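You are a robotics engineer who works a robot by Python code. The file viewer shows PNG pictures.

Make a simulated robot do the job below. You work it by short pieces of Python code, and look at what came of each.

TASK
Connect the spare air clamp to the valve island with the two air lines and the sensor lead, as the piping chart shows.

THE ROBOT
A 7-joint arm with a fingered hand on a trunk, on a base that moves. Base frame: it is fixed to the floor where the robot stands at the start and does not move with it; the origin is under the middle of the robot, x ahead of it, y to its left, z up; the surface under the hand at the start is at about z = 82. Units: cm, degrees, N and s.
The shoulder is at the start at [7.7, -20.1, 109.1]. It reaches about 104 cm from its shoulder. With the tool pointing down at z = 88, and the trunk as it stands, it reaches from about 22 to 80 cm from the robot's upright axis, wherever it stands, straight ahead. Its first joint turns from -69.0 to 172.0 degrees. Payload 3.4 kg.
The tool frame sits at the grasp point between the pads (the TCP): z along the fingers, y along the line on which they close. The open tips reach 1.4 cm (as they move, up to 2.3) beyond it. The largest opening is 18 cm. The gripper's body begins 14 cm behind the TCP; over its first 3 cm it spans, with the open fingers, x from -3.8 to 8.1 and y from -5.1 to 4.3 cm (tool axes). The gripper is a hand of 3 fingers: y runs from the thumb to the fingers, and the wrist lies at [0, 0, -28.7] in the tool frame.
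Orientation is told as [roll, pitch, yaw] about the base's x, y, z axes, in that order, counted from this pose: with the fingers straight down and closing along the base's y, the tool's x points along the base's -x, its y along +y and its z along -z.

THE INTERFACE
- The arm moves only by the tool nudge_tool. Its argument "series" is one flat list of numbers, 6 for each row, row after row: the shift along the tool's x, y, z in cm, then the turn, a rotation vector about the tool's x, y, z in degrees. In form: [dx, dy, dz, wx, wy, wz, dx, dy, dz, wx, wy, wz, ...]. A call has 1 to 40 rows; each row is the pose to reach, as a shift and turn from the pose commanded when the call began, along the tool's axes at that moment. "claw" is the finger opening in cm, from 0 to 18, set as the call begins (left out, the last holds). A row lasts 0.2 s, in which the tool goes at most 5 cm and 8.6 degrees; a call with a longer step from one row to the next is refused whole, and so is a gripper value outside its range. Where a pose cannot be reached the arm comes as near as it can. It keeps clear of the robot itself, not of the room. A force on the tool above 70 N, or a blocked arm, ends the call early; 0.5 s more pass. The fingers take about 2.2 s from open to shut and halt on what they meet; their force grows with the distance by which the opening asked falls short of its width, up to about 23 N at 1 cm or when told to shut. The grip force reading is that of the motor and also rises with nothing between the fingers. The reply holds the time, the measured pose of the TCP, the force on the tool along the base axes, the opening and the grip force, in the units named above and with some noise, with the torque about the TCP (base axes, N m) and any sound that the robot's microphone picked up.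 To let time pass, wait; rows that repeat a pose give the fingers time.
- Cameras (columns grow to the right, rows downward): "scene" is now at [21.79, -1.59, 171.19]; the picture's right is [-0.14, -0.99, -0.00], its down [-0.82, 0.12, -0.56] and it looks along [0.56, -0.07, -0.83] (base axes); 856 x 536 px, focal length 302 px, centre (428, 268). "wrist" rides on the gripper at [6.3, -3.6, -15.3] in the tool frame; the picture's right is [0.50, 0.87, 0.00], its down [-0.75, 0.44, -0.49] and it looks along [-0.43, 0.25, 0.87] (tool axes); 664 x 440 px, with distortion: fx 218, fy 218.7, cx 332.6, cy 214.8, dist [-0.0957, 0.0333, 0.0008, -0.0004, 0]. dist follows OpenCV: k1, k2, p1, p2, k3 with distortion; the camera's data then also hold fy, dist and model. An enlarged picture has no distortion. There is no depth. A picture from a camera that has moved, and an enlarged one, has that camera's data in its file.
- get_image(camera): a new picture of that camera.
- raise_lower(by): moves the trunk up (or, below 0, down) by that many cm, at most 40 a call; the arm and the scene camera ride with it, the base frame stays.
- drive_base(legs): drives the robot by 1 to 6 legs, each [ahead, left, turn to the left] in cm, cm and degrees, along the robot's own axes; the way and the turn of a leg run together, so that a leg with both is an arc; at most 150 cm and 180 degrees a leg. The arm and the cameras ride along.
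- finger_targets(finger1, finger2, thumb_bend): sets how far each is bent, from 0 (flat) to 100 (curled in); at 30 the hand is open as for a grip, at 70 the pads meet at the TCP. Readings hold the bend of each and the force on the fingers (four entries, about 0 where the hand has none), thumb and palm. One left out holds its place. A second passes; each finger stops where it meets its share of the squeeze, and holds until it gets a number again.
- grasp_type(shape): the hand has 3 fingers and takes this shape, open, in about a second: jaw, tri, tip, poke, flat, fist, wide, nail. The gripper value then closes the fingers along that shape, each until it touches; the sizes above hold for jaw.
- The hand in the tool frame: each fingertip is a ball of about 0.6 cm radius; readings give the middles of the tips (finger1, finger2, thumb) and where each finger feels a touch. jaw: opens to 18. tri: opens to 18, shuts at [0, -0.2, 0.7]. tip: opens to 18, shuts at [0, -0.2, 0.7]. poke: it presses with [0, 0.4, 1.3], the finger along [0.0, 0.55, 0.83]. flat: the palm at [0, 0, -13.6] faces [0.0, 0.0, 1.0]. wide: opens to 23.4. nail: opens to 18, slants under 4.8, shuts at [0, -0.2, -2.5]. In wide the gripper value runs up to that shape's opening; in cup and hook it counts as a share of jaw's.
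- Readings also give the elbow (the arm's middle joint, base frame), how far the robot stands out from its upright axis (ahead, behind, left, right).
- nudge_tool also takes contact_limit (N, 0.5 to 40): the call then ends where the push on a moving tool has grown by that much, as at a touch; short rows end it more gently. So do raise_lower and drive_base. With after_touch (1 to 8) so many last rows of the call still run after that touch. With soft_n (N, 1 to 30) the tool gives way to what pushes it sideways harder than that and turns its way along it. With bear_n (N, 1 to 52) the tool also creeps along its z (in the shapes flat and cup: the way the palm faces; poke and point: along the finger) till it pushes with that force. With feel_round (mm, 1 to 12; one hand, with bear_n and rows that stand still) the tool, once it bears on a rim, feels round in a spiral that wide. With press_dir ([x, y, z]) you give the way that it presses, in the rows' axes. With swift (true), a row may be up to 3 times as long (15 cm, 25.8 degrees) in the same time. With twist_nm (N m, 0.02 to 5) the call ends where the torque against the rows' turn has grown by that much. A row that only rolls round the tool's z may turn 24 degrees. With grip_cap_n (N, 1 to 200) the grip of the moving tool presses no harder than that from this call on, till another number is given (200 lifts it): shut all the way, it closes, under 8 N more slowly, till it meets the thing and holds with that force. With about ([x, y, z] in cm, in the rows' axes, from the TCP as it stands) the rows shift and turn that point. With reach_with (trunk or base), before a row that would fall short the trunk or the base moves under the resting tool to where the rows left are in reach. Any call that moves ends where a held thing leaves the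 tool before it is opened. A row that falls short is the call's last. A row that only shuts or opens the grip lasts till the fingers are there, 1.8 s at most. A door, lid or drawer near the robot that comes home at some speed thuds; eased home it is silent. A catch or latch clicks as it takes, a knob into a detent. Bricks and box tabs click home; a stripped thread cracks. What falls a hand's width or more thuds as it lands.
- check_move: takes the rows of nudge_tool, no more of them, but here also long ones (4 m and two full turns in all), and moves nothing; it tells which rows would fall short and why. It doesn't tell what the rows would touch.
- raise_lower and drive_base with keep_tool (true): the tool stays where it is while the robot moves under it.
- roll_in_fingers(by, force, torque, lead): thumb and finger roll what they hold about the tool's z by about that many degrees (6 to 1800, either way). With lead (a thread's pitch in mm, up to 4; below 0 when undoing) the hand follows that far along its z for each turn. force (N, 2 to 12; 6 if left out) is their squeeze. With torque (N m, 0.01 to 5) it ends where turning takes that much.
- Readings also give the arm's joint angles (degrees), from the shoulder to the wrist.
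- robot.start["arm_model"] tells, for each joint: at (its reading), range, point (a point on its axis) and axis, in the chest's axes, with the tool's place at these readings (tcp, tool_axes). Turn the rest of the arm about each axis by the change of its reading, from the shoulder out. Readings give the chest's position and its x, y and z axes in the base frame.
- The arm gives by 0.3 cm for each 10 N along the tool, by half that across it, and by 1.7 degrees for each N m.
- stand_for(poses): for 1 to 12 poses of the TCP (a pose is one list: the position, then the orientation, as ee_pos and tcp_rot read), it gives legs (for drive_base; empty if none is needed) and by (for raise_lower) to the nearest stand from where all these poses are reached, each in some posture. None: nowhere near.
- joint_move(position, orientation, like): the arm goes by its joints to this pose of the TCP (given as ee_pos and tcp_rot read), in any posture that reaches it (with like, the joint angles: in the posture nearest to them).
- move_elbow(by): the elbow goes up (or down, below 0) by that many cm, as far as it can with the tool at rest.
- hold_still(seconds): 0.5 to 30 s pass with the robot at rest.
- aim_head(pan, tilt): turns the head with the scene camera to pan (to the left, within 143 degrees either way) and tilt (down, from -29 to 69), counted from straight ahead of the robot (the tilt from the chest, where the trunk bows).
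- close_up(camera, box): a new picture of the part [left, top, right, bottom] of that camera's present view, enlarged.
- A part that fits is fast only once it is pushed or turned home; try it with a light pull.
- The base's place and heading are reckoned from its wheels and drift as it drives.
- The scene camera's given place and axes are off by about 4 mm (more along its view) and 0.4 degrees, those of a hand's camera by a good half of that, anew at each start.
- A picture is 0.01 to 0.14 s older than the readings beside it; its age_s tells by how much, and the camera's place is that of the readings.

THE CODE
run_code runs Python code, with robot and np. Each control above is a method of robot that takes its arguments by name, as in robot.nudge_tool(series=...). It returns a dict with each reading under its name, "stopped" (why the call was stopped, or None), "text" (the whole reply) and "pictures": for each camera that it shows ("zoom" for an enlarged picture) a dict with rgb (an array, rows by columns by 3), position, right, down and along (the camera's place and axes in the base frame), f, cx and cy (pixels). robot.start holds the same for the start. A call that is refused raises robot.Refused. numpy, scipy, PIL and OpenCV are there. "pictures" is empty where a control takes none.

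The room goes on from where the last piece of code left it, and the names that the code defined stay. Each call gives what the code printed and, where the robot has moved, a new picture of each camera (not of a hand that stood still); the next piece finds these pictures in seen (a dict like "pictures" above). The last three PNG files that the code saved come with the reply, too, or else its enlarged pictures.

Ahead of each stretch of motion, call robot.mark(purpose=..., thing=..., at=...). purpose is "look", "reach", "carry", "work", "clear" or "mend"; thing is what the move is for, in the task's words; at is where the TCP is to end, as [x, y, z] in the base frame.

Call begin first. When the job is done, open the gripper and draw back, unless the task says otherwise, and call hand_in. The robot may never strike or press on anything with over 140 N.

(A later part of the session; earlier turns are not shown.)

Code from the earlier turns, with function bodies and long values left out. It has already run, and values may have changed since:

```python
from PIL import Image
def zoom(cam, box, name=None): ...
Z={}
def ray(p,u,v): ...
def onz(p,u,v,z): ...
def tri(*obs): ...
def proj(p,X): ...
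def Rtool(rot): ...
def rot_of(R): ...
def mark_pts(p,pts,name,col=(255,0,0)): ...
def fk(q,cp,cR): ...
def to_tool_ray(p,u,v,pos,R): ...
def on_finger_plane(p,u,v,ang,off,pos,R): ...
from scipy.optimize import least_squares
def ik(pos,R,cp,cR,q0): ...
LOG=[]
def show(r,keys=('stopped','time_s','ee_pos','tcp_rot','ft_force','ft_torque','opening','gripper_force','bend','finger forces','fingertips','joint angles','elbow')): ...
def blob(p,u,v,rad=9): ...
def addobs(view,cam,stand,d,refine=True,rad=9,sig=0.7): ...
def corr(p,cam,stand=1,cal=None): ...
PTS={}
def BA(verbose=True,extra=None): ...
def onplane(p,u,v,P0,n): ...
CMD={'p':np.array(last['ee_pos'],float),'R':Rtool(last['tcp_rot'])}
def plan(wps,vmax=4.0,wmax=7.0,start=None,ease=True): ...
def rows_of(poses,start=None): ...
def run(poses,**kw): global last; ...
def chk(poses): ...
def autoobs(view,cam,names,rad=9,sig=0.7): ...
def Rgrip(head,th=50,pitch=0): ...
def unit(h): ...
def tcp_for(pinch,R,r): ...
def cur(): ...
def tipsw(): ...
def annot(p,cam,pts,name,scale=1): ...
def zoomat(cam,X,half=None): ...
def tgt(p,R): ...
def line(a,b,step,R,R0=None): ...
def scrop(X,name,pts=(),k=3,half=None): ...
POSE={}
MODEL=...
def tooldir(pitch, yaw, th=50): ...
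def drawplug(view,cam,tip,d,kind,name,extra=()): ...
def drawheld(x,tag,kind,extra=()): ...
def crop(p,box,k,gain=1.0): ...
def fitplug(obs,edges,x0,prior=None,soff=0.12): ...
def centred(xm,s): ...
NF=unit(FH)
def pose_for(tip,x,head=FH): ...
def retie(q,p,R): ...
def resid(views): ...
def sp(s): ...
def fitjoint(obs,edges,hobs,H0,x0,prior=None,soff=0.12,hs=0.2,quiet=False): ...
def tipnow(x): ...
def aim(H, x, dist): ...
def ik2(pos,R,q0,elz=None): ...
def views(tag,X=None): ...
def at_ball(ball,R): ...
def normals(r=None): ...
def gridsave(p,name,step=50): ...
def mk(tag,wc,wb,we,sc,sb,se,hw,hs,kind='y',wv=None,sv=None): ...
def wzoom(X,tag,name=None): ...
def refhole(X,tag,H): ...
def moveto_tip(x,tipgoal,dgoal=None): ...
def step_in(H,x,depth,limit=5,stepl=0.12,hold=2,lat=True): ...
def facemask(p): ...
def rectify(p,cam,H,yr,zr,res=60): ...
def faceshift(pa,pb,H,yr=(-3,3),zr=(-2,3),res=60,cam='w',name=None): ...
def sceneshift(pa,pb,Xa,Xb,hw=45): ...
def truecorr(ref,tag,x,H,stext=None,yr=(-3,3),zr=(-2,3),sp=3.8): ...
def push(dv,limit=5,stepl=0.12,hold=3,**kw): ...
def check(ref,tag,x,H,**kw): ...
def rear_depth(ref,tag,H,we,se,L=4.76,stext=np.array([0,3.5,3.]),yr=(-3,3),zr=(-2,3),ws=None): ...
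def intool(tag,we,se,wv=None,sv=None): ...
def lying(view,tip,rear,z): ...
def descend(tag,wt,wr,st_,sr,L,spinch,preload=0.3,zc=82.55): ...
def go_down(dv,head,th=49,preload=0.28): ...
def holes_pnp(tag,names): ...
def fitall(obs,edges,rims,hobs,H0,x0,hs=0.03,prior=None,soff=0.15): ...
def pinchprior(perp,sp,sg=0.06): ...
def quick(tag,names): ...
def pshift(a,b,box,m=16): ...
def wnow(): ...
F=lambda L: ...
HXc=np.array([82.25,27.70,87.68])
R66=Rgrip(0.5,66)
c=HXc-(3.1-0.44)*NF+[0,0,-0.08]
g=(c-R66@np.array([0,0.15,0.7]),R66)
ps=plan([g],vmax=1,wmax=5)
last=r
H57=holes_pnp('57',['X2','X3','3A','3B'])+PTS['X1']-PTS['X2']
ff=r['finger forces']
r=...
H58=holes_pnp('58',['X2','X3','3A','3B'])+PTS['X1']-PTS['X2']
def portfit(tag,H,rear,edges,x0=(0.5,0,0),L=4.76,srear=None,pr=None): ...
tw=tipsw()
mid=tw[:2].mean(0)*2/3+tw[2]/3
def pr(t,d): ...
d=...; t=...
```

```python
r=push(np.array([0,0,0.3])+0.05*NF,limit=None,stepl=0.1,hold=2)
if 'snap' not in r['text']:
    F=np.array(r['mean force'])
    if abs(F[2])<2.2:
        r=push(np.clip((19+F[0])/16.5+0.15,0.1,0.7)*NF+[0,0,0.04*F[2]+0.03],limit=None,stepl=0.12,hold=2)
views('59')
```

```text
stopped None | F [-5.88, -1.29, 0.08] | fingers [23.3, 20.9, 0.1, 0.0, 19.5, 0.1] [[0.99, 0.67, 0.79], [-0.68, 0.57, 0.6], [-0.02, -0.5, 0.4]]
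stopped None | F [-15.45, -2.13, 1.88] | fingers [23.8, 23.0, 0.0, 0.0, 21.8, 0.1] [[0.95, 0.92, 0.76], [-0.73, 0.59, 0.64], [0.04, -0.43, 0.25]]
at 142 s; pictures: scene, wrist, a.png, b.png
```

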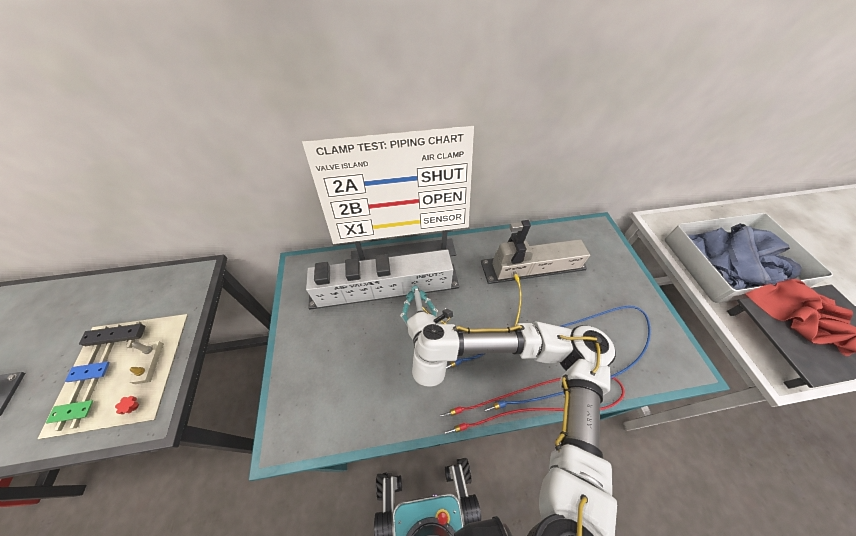

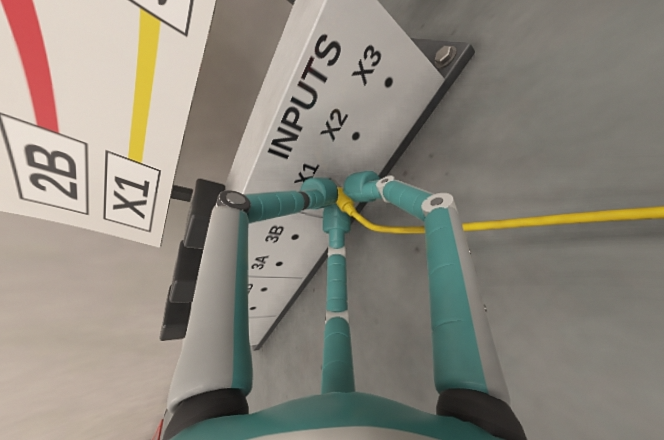

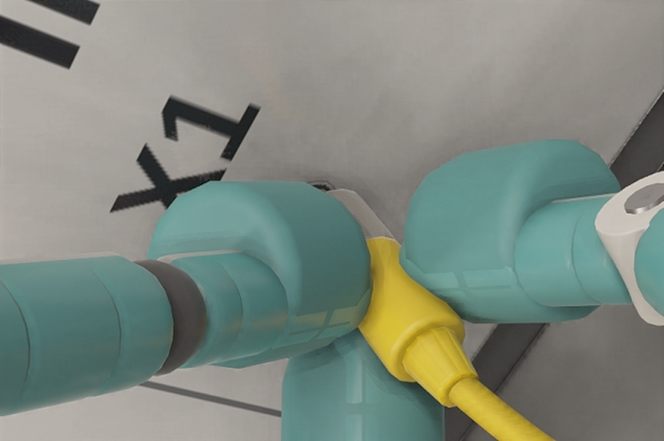

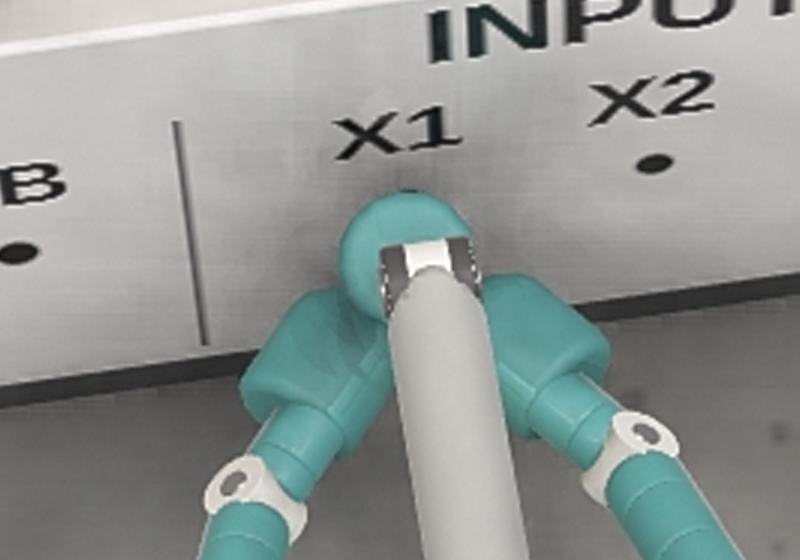

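```python
H59=holes_pnp('59',['X2','X3','3A','3B'])+PTS['X1']-PTS['X2'];print(H59,tipsw(),last['ft_torque'],cur()[0],CMD['p'],last['tcp_rot'])
tw=tipsw();mid=tw[:2].mean(0)*2/3+tw[2]/3
t,d=portfit('59',H59,[(4.76,464,391,2),(3.96,431,352,3)],[(.57,360,197),(.57,385,228),(.59,398,243),(.59,372,347)],pr=pr)
print('mid',mid,'axis there',t-((t-mid)@d)*d,'s',(t-mid)@d)
r=push(np.array([0,-0.08,0.22])+0.2*NF,limit=None,stepl=0.1,hold=2);print(r['ft_torque'])
views('60')
```

```text
X2 [328. 227.] [314.7 226.1]
X3 [324. 227.] [311.1 226. ]
3A [340. 214.] [331.7 213.1]
3B [336. 218.] [325.9 216.2]
offset [ 0.07  0.08  0.14 -0.06 -0.   -0.04] res [ 0.5  0.  -0.4 -0.  -0.7 -0.1  0.5  0.1 -0.3 -0.  -0.2  0.2  0.3  0.5] sd [0.03 0.01 0.02 0.1  0.2  0.13]
[82.4  27.85 87.81] [[79.83 27.04 87.19]
 [79.84 28.72 87.54]
 [79.92 27.95 88.63]] [0.0, 0.03, -0.02] [79.51 27.99 88.34] [80.21 27.68 88.38] [-65.5, 0.2, 90.5]
depth,pitch,heading [ 0.46  8.41 -0.59] res [-0.6  0.2  0.3  0.1  0.9  0.4 -0.3  0.6  1.1 -0.1 -0.5] sd [0.12 2.31 1.19]
mid [79.86 27.9  87.78] axis there [79.91 27.87 87.45] s 2.9661484209335387
stopped None | F [-16.75, -0.96, -0.09] | fingers [24.0, 22.9, 0.1, 0.1, 19.7, 0.1] [[0.95, 0.92, 0.76], [-0.73, 0.59, 0.64], [0.0, -0.34, 0.3]]
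[0.01, 0.13, -0.04]
at 143 s; pictures: scene, wrist, a.png, b.png
```

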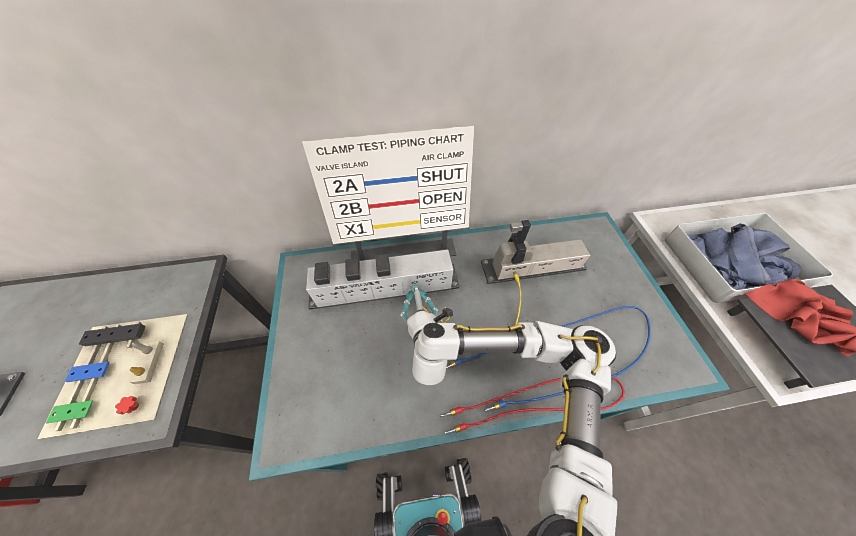

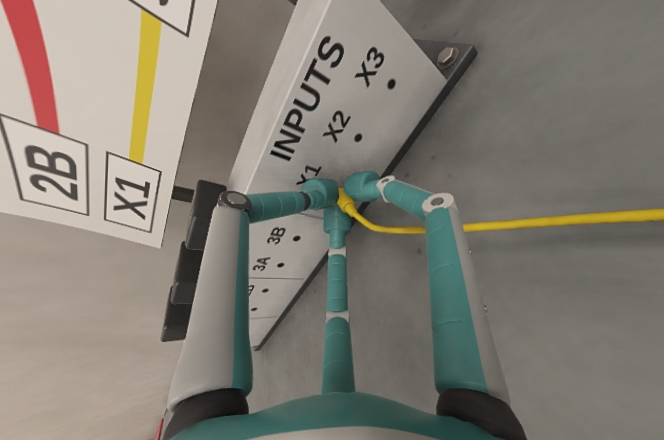

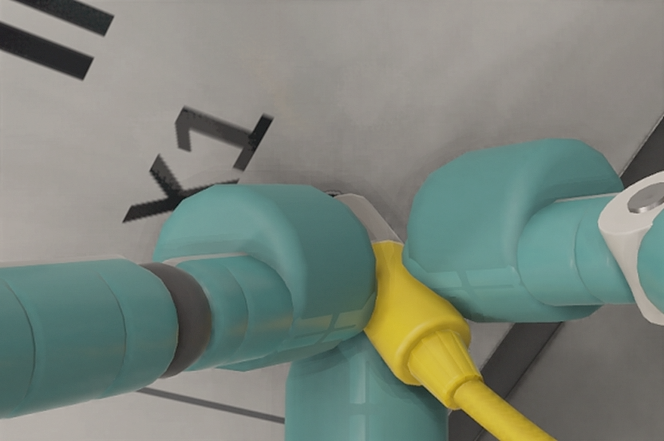

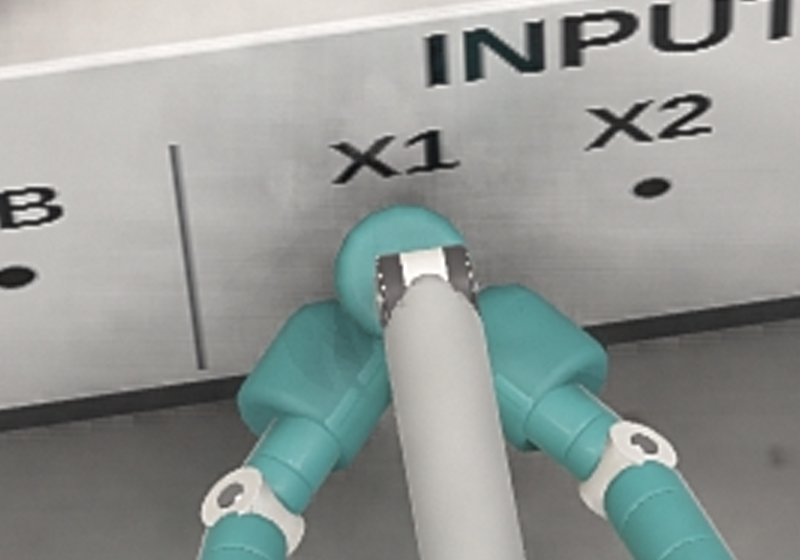

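```python
r=push(np.array([0,0,0.3])+0.08*NF,limit=None,stepl=0.06,hold=2);print(r['ft_torque'])
views('61')
H61=holes_pnp('61',['X2','X3','3A','3B'])+PTS['X1']-PTS['X2'];print(H61,tipsw(),cur()[0],CMD['p'],last['tcp_rot'])
```

```text
stopped None | F [-9.99, -0.83, -2.53] | fingers [24.9, 23.9, 0.0, 0.1, 16.8, 0.0] [[1.13, 0.97, 0.71], [-0.66, 0.76, 0.6], [0.05, -0.28, 0.41]]
heard: snap
[-0.01, 0.14, -0.05]
X2 [326. 227.] [311.2 221.9]
X3 [323. 227.] [308.4 222.6]
3A [339. 214.] [328.9 208. ]
3B [336. 217.] [323.2 210.8]
offset [ 0.14  0.05  0.15  0.03 -0.   -0.12] res [ 0.5 -0.1 -0.5 -0.  -0.6 -0.1  0.6  0.2  0.1 -0.  -0.6  0.5  0.2  0.5] sd [0.03 0.01 0.02 0.1  0.2  0.13]
[82.47 27.82 87.83] [[80.39 26.79 87.55]
 [80.36 28.58 87.79]
 [80.63 27.87 88.81]] [80.14 27.92 88.73] [80.49 27.6  88.9 ] [-65.2, 0.1, 90.5]
at 145 s; pictures: scene, wrist, a.png, b.png
```

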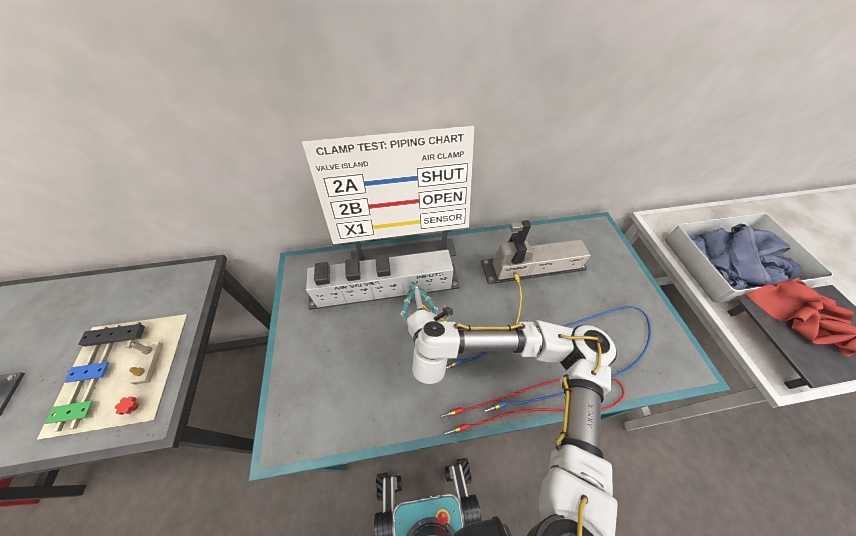

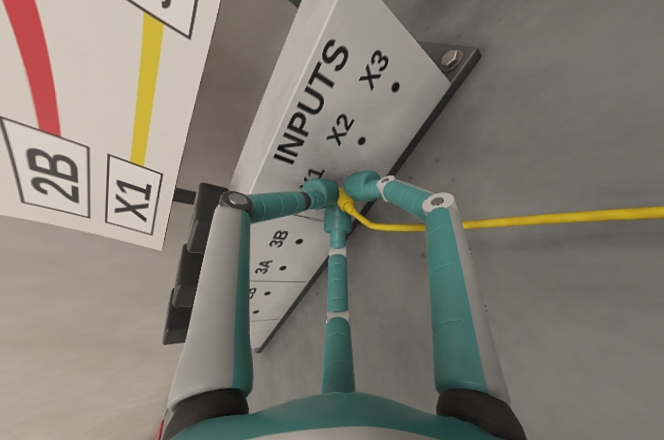

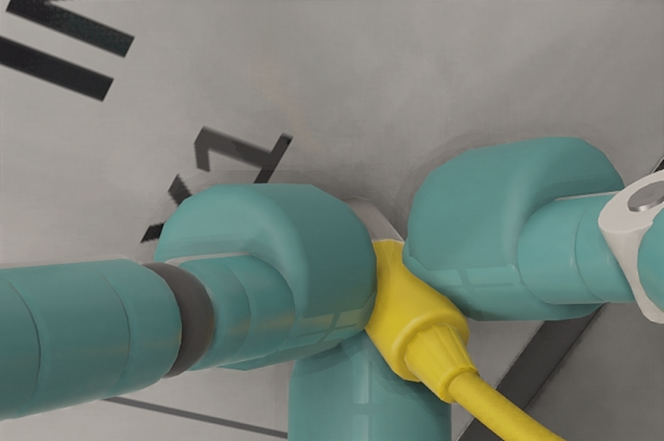

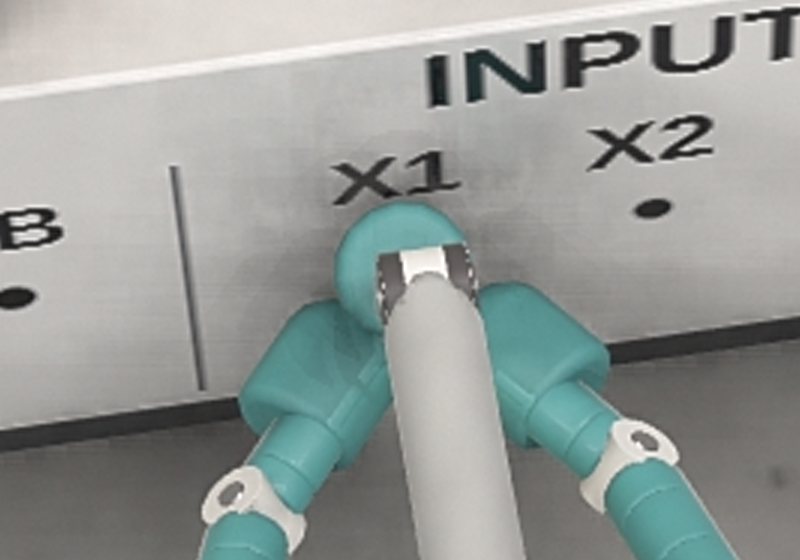

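```python
r=push(-0.75*NF+[0,0,-0.3],limit=None,stepl=0.2,hold=2);print(r['ee_pos'])
views('62')
H62=holes_pnp('62',['X2','X3','3A','3B'])+PTS['X1']-PTS['X2'];print(H62,tipsw())
s=robot.get_image(camera='scene')['pictures']['scene']
Z['sb1']=scrop(np.array([54.5,19,82.7]),'c.png')
```

```text
stopped None | F [0.91, 1.91, -0.4] | fingers [22.8, 22.3, 0.0, 0.1, 18.3, 0.1] [[1.14, 0.85, 0.7], [-0.74, 0.53, 0.66], [-0.01, -0.37, 0.41]]
[79.97, 27.87, 88.64]
X2 [327. 227.] [313.  222.1]
X3 [324. 227.] [310.4 221.8]
3A [339. 214.] [328.6 209.2]
3B [336. 217.] [324.1 212. ]
offset [ 0.11  0.04  0.16  0.03 -0.   -0.09] res [ 0.3 -0.1 -0.3 -0.  -0.5 -0.1  0.6  0.2  0.2 -0.  -0.5  0.4  0.1  0.5] sd [0.03 0.01 0.02 0.1  0.2  0.13]
[82.44 27.81 87.83] [[80.27 26.73 87.58]
 [80.35 28.61 87.89]
 [80.5  27.88 88.81]]
at 147 s; pictures: scene, wrist, a.png, b.png, c.png
```

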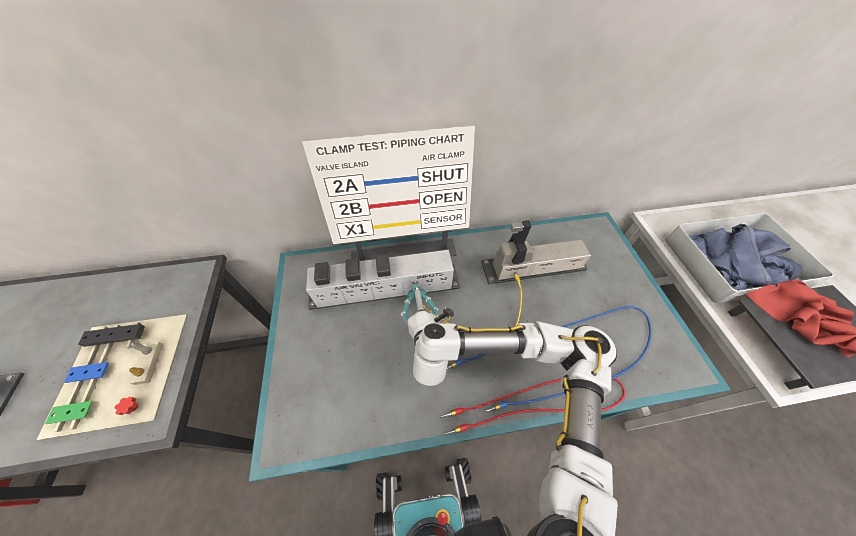

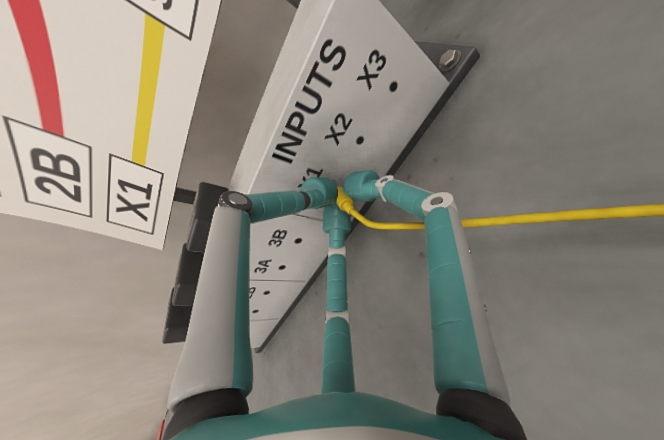

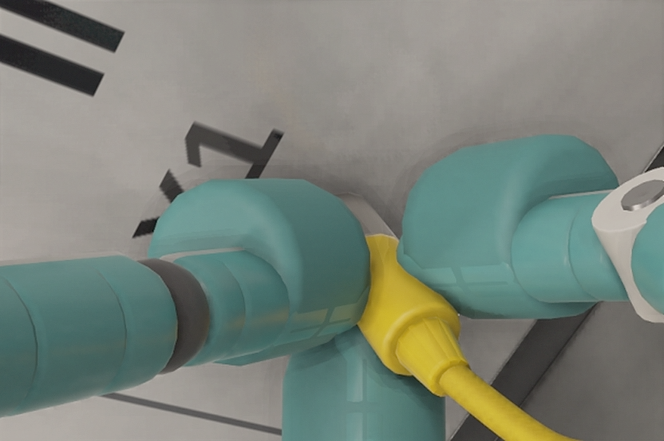

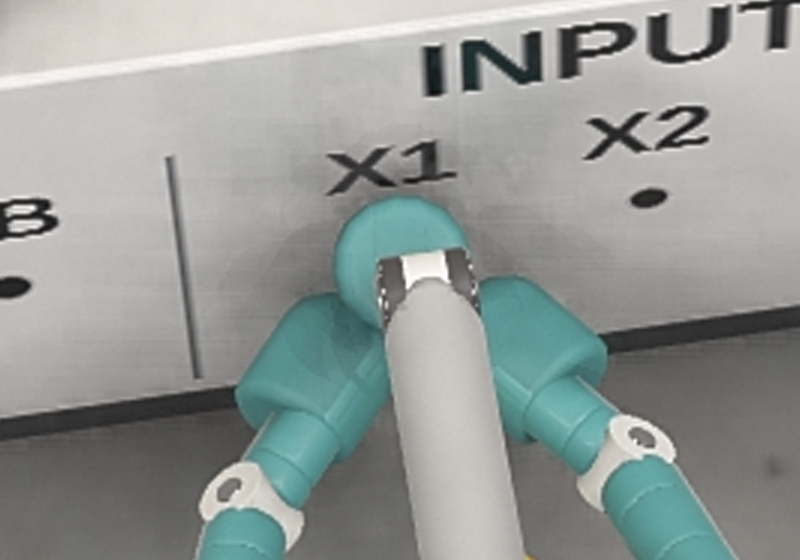

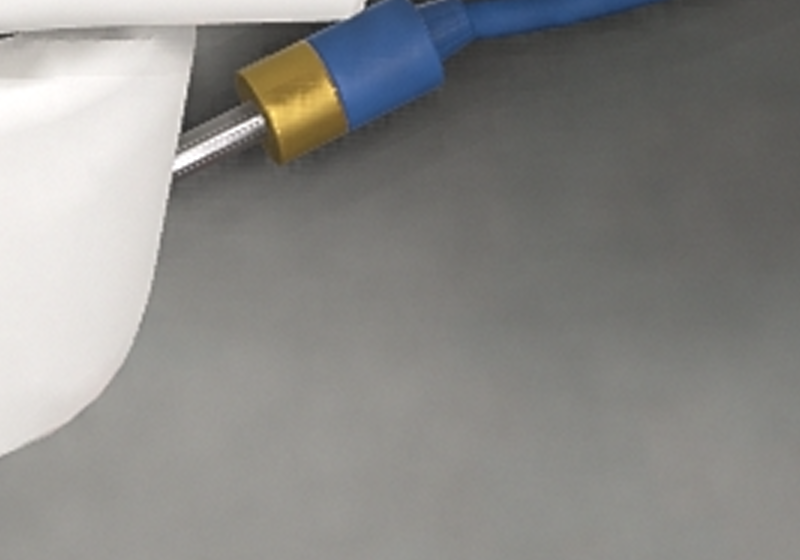

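```python
r=push(-0.25*NF+[0,0.1,0],limit=None,stepl=0.13,hold=2);print(r['ee_pos'])
if r['mean force'][0]>2.8:
    up=CMD['p']+np.array([-2.2,0,3.2]);Rq=Rgrip(22,49);pq=np.array([72.5,28.5,94.0])
    robot.mark(purpose='clear',thing='sensor lead at X1',at=pq.tolist())
    r=run([(CMD['p']+0.1*NF,CMD['R'])]*3,claw=2.3);show(r,('ft_force','finger forces','fingertips'))
    ps=plan([(CMD['p']+np.array([-0.7,0,1.6]),CMD['R']),(up+[-.3,0,.6],Rgrip(4,61)),(pq,Rq)],vmax=2.2,wmax=7)
    r=run(ps,contact_limit=5);show(r,('stopped','ee_pos','tcp_rot','ft_force','joint angles'))
    zoom('scene',[420,290,562,379],'a.png');Z['sb1']=scrop(np.array([56,19,82.7]),'b.png');scrop(np.array([80,27.7,87.7]),'c.png')
```

```text
stopped None | F [5.78, 1.19, -1.69] | fingers [22.9, 21.7, 0.0, 0.1, 17.1, 0.0] [[1.18, 0.75, 0.75], [-0.72, 0.61, 0.65], [-0.03, -0.36, 0.48]]
[79.92, 27.85, 88.65]
ft_force : [0.4, 0.3, -0.3]
finger forces : [0.0, 0.1, 0.0, 0.0, 0.1, 0.1]
fingertips : [[1.49, 0.87, 0.71], [-1.48, 0.91, 0.66], [-0.04, -1.77, 0.67]]
stopped : None
ee_pos : [72.63, 28.73, 94.16]
tcp_rot : [-48.7, -0.1, 111.9]
ft_force : [-0.2, -0.6, 0.6]
joint angles : [95.9, 48.6, -70.6, 125.3, -122.9, 75.4, 54.5]
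at 154 s; pictures: scene, wrist, a.png, b.png, c.png
```

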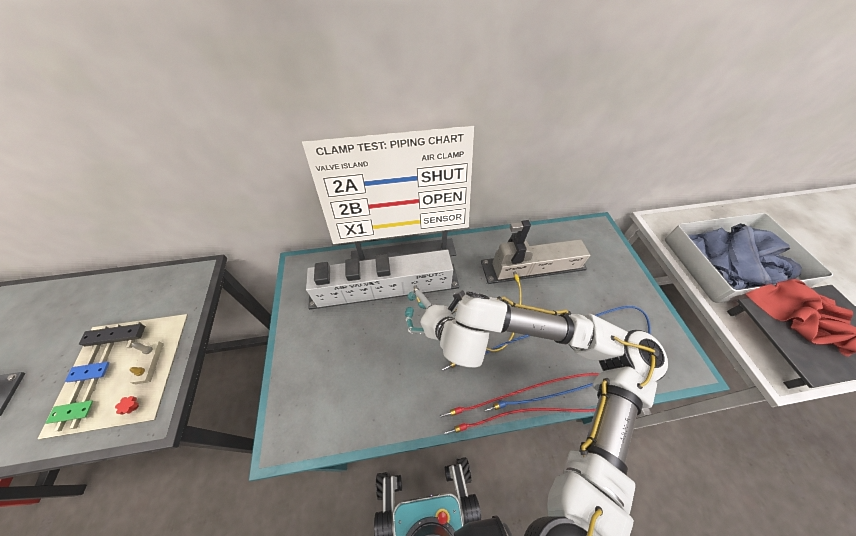

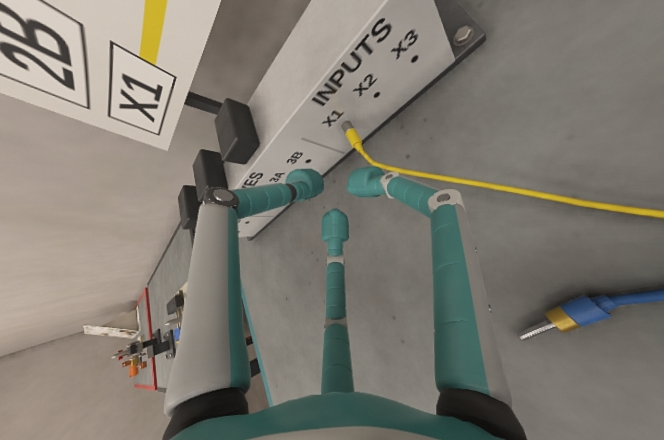

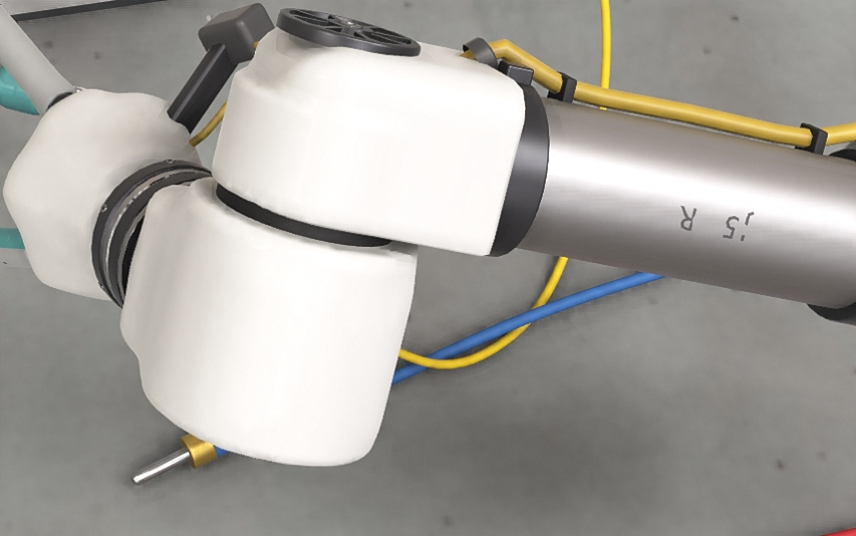

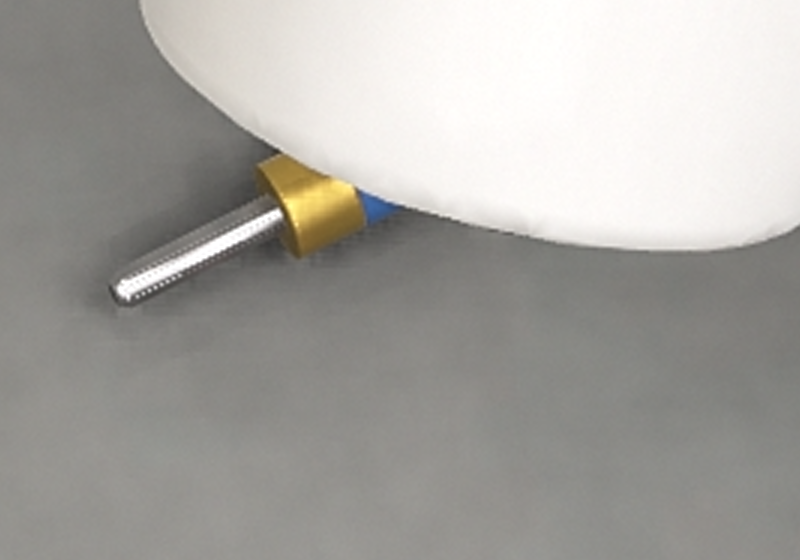

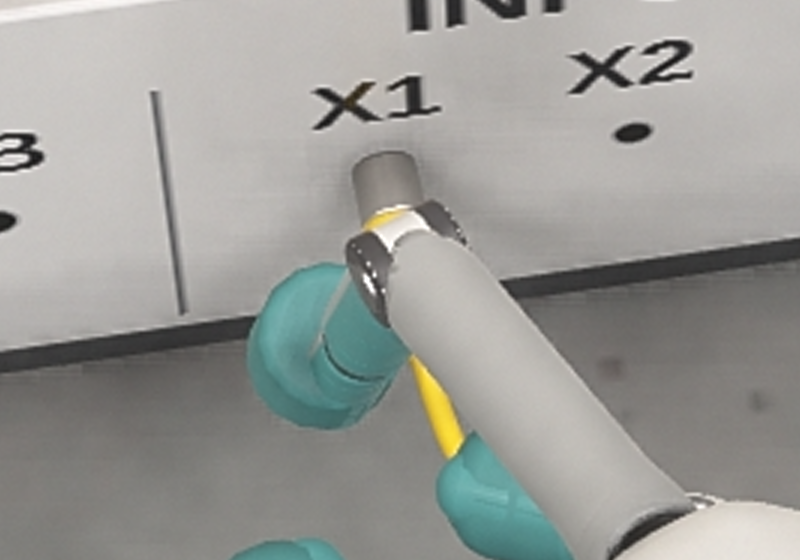

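```python
POSE['63']=cur();Z['w63']=wzoom(np.array([56.3,19.5,82.7]),'63','a.png');Z['s63']=Z['sb1']
qs=corr(Z['s63'],'s');print(onz(qs,113.5,298.5,82.7),onz(qs,281.5,206.5,82.7))
print(MODEL, Z['w63']['rgb'].shape)
```

```text
[56.42 23.58 82.7 ] [57.44 20.64 82.7 ]
{'y': [(0.1, 0.2), (0.96, 0.24), (0.96, 0.57), (2.16, 0.57), (2.16, 0.59), (3.96, 0.59), (3.96, 0.42), (4.76, 0.31)], 'a': [(0.15, 0.25), (3.0, 0.3), (3.0, 0.84), (4.25, 0.84), (4.25, 0.86), (6.0, 0.86), (6.0, 0.55), (6.8, 0.43)]} (441, 664, 3)
at 154 s; pictures: a.png
```

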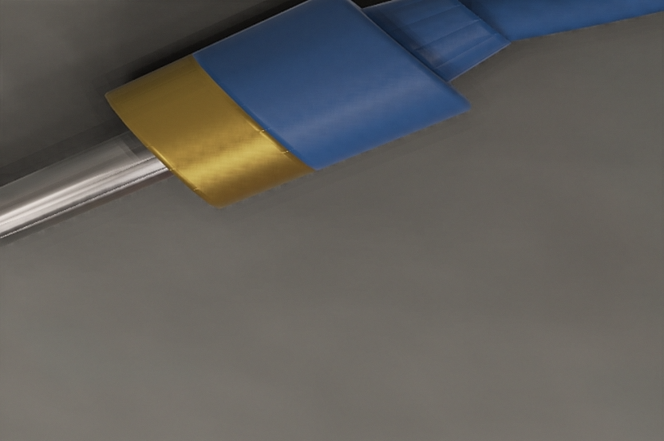

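```python
bt=np.array([0,1.03,0.71])
head=109;T=np.array([56.42,23.58,82.7]);g=T-5.25*unit(head);g[2]=82.7
Rg=Rgrip(head,49);b=g+np.array([0,0,2.6])-0.6*unit(head)
wps=[(np.array([63.5,22.5,93.0]),Rgrip(70,49)),(b+[0.5,-0.3,2.2]-Rg@bt,Rgrip(102,49)),(b-Rg@bt,Rg)]
ps=plan(wps,vmax=3.5,wmax=8);txt=robot.check_move(series=rows_of(ps))['text'];print(len(ps),txt)
if txt.startswith('every'):
    robot.mark(purpose='reach',thing='blue air line, first plug',at=(g-Rg@bt).tolist())
    r=run(ps,claw=2.9);show(r,('stopped','ee_pos','tcp_rot','fingertips','joint angles','elbow'))
    views('64',g+1.6*unit(head))
```

```text
13 every row is in reach
fingertips at the last pose, as now bent (base frame): [[59.8, 18.7, 85.6], [57.0, 17.8, 85.6], [57.8, 19.9, 87.5]]
stopped : None
ee_pos : [58.35, 18.49, 86.77]
tcp_rot : [-49.2, -0.3, -161.0]
fingertips : [[1.8, 1.04, 0.77], [-1.75, 1.07, 0.66], [-0.02, -2.06, 0.67]]
joint angles : [75.1, 66.1, -69.0, 98.9, -52.1, 80.6, -83.0]
elbow : [35.5, -20.49, 102.25]
at 158 s; pictures: scene, wrist, a.png, b.png
```

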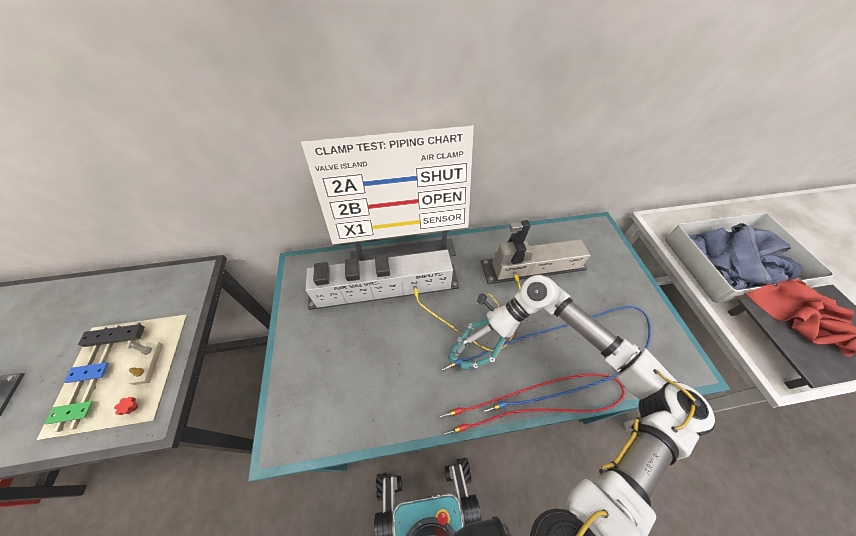

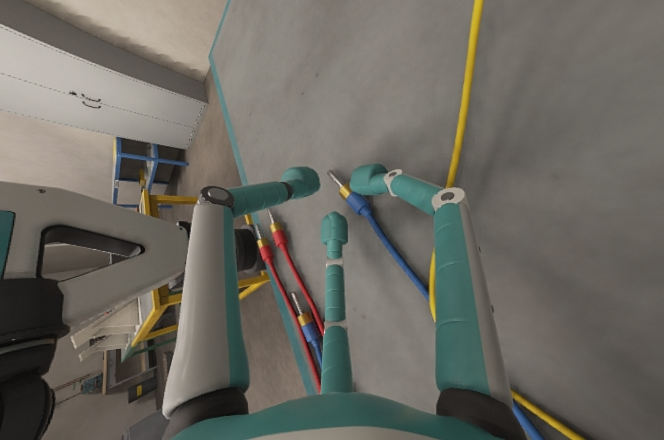

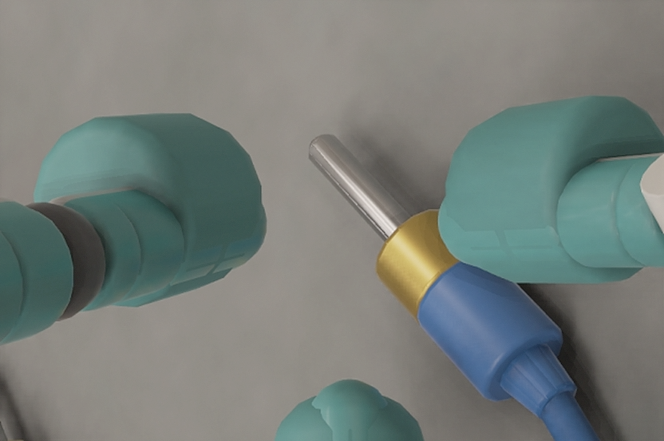

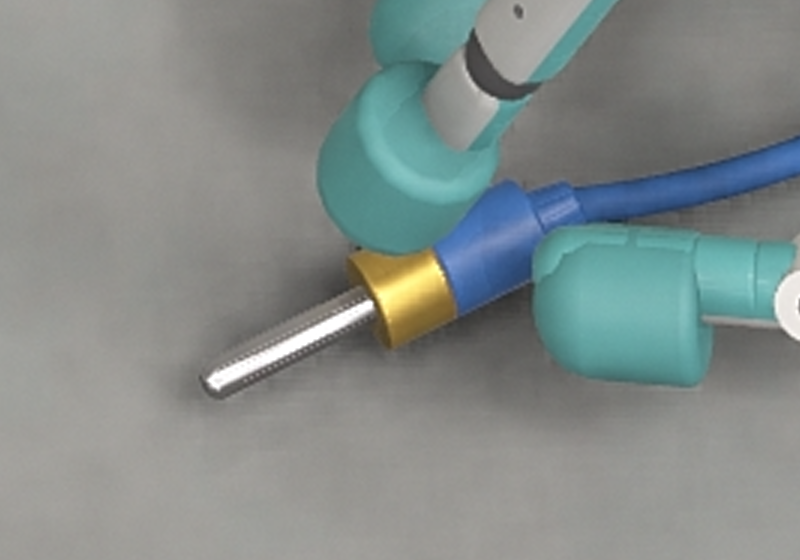

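```python
dv,head=descend('64',(316,142),(557,402),(207,388),(578,203),6.8,5.25,zc=82.75)
lying('w64',(316,142),(557,402),82.75);lying('s64',(207,388),(578,203),82.75)
if abs(head-109)<4 and np.linalg.norm(dv[:2])<1.2:
    r=go_down(dv,head,49,0.6);views('65',cur()[0]+cur()[1]@bt+1.6*unit(head))
```

```text
tri [56.43 23.57 82.83] [0.03, 0.03] wrist on z [56.4  23.65 82.75]
tri [58.41 17.09 82.81] [0.03, 0.03] wrist on z [58.39 17.14 82.75]
heading 106.94453813200347 len 6.768531331450124 goal [57.96 18.56 82.7 ] shift [-0.43  0.2  -2.83]
tip [56.4  23.65 82.75] rear [58.39 17.14 82.75] len 6.81 heading 107.0
tip [56.44 23.54 82.75] rear [58.41 17.06 82.75] len 6.77 heading 107.0
None [0.09, -1.3, 8.28] [5.0, 5.7, 0.1, 0.0, 0.0, 0.0] [[1.82, 0.79, 0.74], [-1.81, 0.82, 0.66], [-0.02, -2.06, 0.67]]
 offset (world) [-0.35  0.22 -0.65]
 offset (world) [ 0.07  0.38 -0.68]
[[59.69 19.17 82.68]
 [56.24 18.03 82.7 ]
 [57.4  20.36 84.88]]
at 160 s; pictures: scene, wrist, a.png, b.png
```

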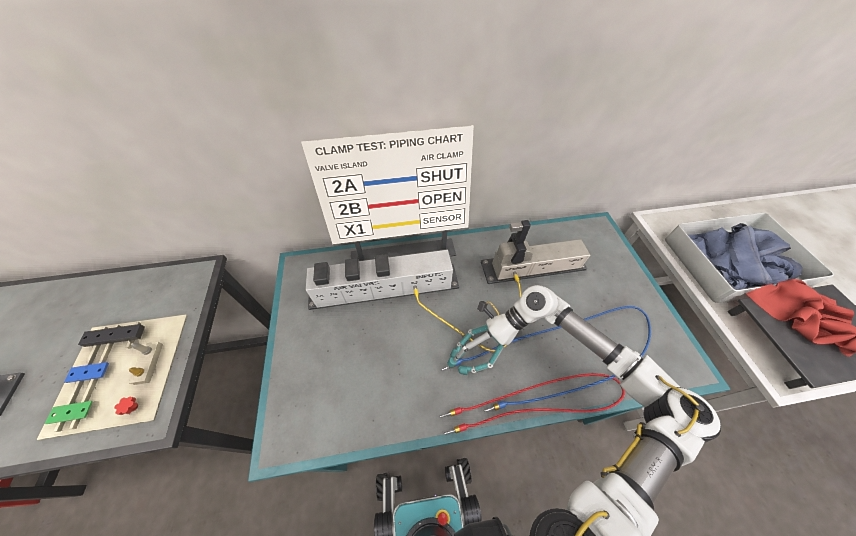

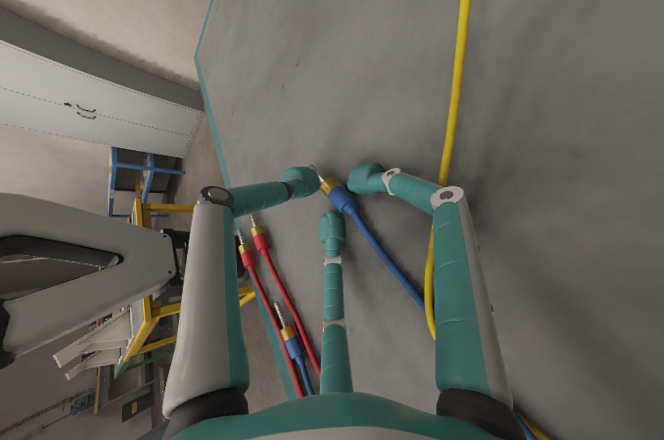

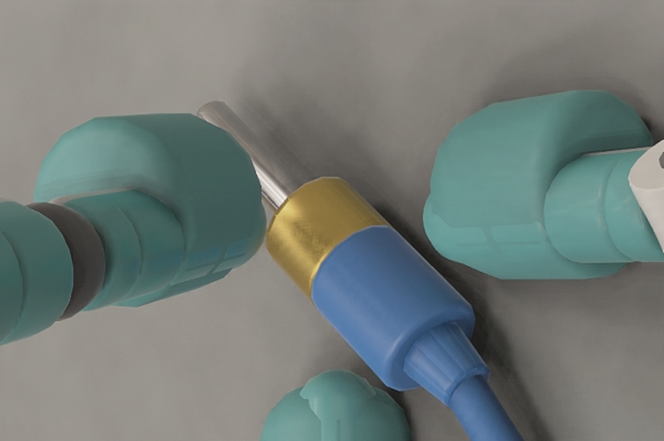

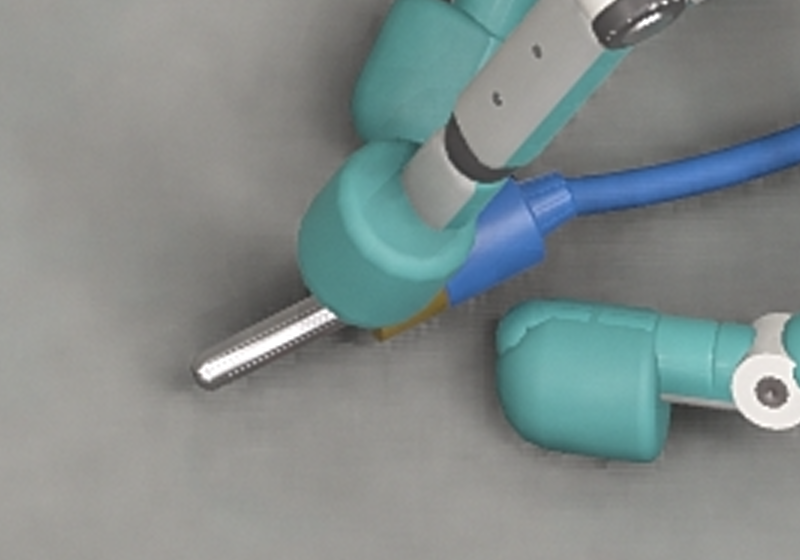

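```python
r=robot.finger_targets(finger1=74,finger2=74,thumb_bend=61.5);last=r
show(r,('ft_force','bend','finger forces','fingertips'));normals();print(tipsw())
views('66',cur()[0]+cur()[1]@bt+1.6*unit(head))
```

```text
ft_force : [0.6, 1.4, 1.6]
bend : [68.0, 68.0, 61.0]
finger forces : [7.7, 7.6, 0.0, 0.1, 0.1, 0.0]
fingertips : [[1.23, 0.32, 0.49], [-1.24, 0.43, 0.51], [0.07, -2.65, 0.68]]
 offset (world) [-0.27 -0.08 -0.17]
 offset (world) [0.45 0.2  0.01]
[[59.06 19.05 82.79]
 [56.71 18.28 82.69]
 [57.34 20.71 84.91]]
at 162 s; pictures: scene, wrist, a.png, b.png
```

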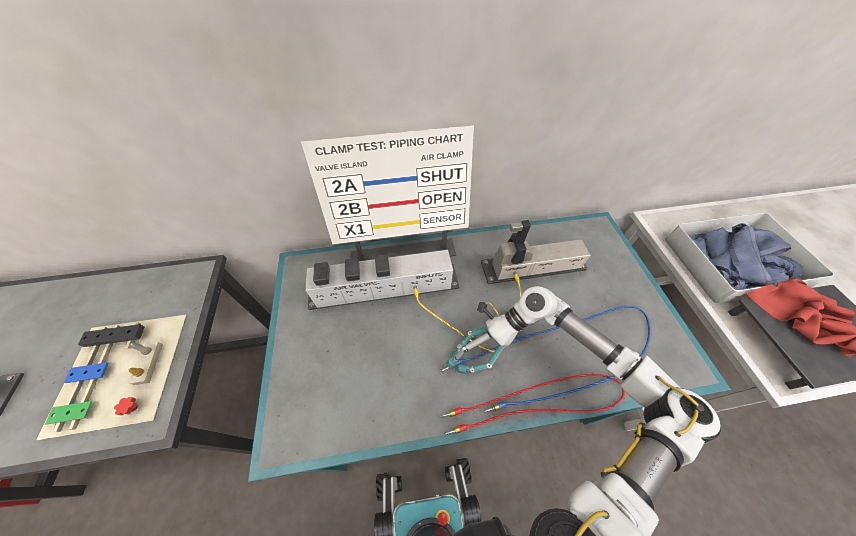

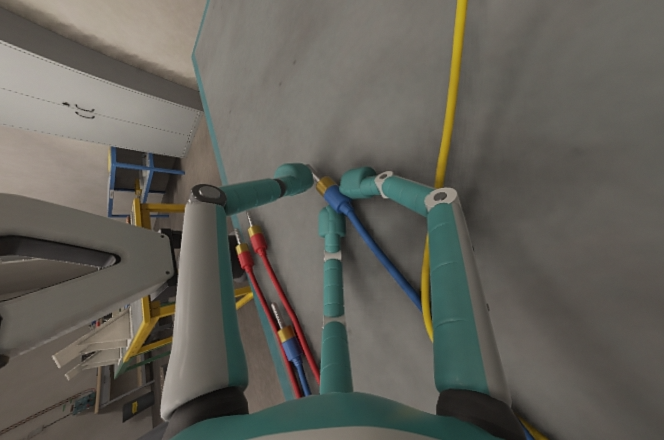

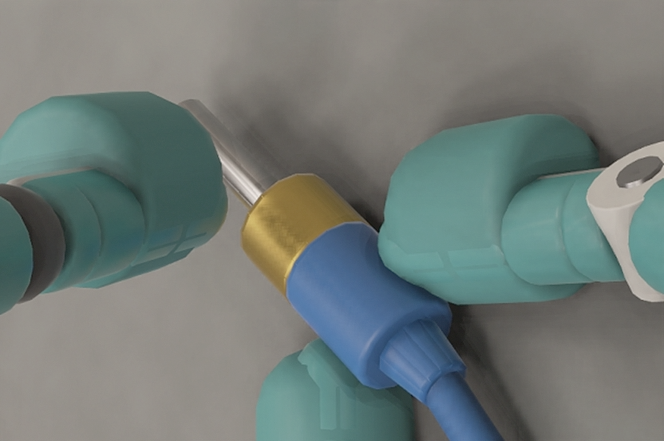

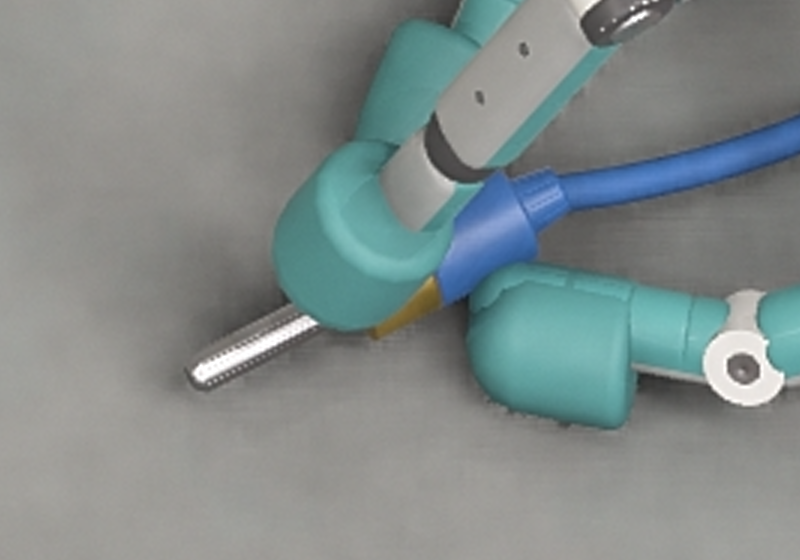

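```python
def inhand(tag,wt,st_,wr,sr,L=6.8):
    T,Tt,e1=intool(tag,wt,st_);E,Et,e2=intool(tag,wr,sr);dt=(Tt-Et)/np.linalg.norm(Tt-Et);d0=Rgrip(0,50)@dt
    xt=(Tt+Et)/2+dt*L/2;bm=np.array(last['fingertips'])[:2].mean(0);s=(xt-bm)@dt
    x=np.r_[xt,np.degrees(np.arcsin(d0[2])),np.degrees(np.arctan2(d0[1],d0[0]))]
    print('tip',T,'rear',E,e1,e2,'len %.2f'%np.linalg.norm(T-E),'x',x,'pinch s %.2f'%s,'perp',xt-bm-s*dt);return x
x=inhand('66',(183,107),(193,380),(446,386),(563,189));x[1]+=0.12;x[2]+=0.05
def pinchpose(c,hd,x,s=5.1): return pose_for(np.array(c,float)+s*unit(hd),x,hd)
HA=PTS['2A']+np.array([-0.05,-0.05,0])
wps=[pinchpose([57.6,20.0,84.6],106,x),pinchpose([57.8,28,87.5],92,x),pinchpose([61.5,40,88.8],58,x),pinchpose([68.5,47.2,88.4],20,x),pose_for(HA-3.0*NF+[0,0,.1],x,2),pose_for(HA-0.8*NF,x)]
ps=plan(wps,vmax=3.0,wmax=6.5);txt=robot.check_move(series=rows_of(ps))['text'];print(len(ps),txt)
def at_island(tag,port,x):
    views(tag,tipnow(x)-2*NF)
    names={'2A':['2B','3A','1B','1A'],'2B':['3A','3B','1B','1A']}[port]
    H=holes_pnp(tag,names)+PTS[port]-PTS[names[0]];print('hole',H,'tip',tipnow(x))
    Z['w'+tag]=retie(zoom('wrist',[262,140,373,214]),*POSE[tag]);Z['w'+tag]['rgb']=(255*(Z['w'+tag]['rgb']/255.)**0.75).astype(np.uint8)
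    Z['wr'+tag]=retie(zoom('wrist',[276,152,387,226]),*POSE[tag]);Z['wr'+tag]['rgb']=(255*(Z['wr'+tag]['rgb']/255.)**0.75).astype(np.uint8)
    Image.fromarray(np.vstack([Z['w'+tag]['rgb'],Z['wr'+tag]['rgb']])).save('a.png')
    return H
if txt.startswith('every') and abs(x[3])<6 and abs(x[4])<6:
    robot.mark(purpose='carry',thing='blue air line to 2A',at=wps[-1][0].tolist())
    r=run(ps);show(r,('stopped','time_s','ee_pos','tcp_rot','ft_force','finger forces','fingertips','joint angles'));normals()
    H=at_island('67','2A',x)
```

```text
tip [56.33 23.61 82.7 ] rear [58.36 17.13 82.75] [0.05, 0.05] [0.02, 0.02] len 6.79 x [-0.05 -3.    4.44  0.47  0.48] pinch s 5.19 perp [-0. -0. -0.]
21 every row is in reach
fingertips at the last pose, as now bent (base frame): [[76.2, 46.7, 87.9], [76.2, 49.1, 87.8], [78.4, 47.9, 90.1]]
stopped : None
time_s : 166.7
ee_pos : [76.11, 47.9, 88.51]
tcp_rot : [-49.3, 0.1, 90.2]
ft_force : [0.4, -0.3, -0.2]
finger forces : [6.8, 6.5, 0.1, 0.0, 0.1, 0.0]
fingertips : [[1.31, 0.23, 0.5], [-0.99, 1.09, 0.49], [0.07, -2.65, 0.68]]
joint angles : [99.2, 5.9, -83.7, 99.6, -140.5, 96.5, 87.0]
 offset (world) [-0.04  0.46 -0.07]
 offset (world) [ 0.17 -0.27  0.08]
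2B [332. 227.] [321.9 218.8]
3A [328. 227.] [319.3 216.3]
1B [338. 222.] [326.  219.8]
1A [340. 218.] [330.2 215.7]
offset [ 0.02 -0.02  0.22 -0.04 -0.   -0.05] res [ 0.1  0.3 -0.3 -0.1  1.2 -0.6 -1.   0.4 -0.2 -0.  -0.3  0.1 -0.1  0.7] sd [0.03 0.01 0.02 0.12 0.2  0.13]
hole [82.17 47.86 87.93] tip [81.39 47.97 87.76]
at 171 s; pictures: scene, wrist, b.png, a.png
```

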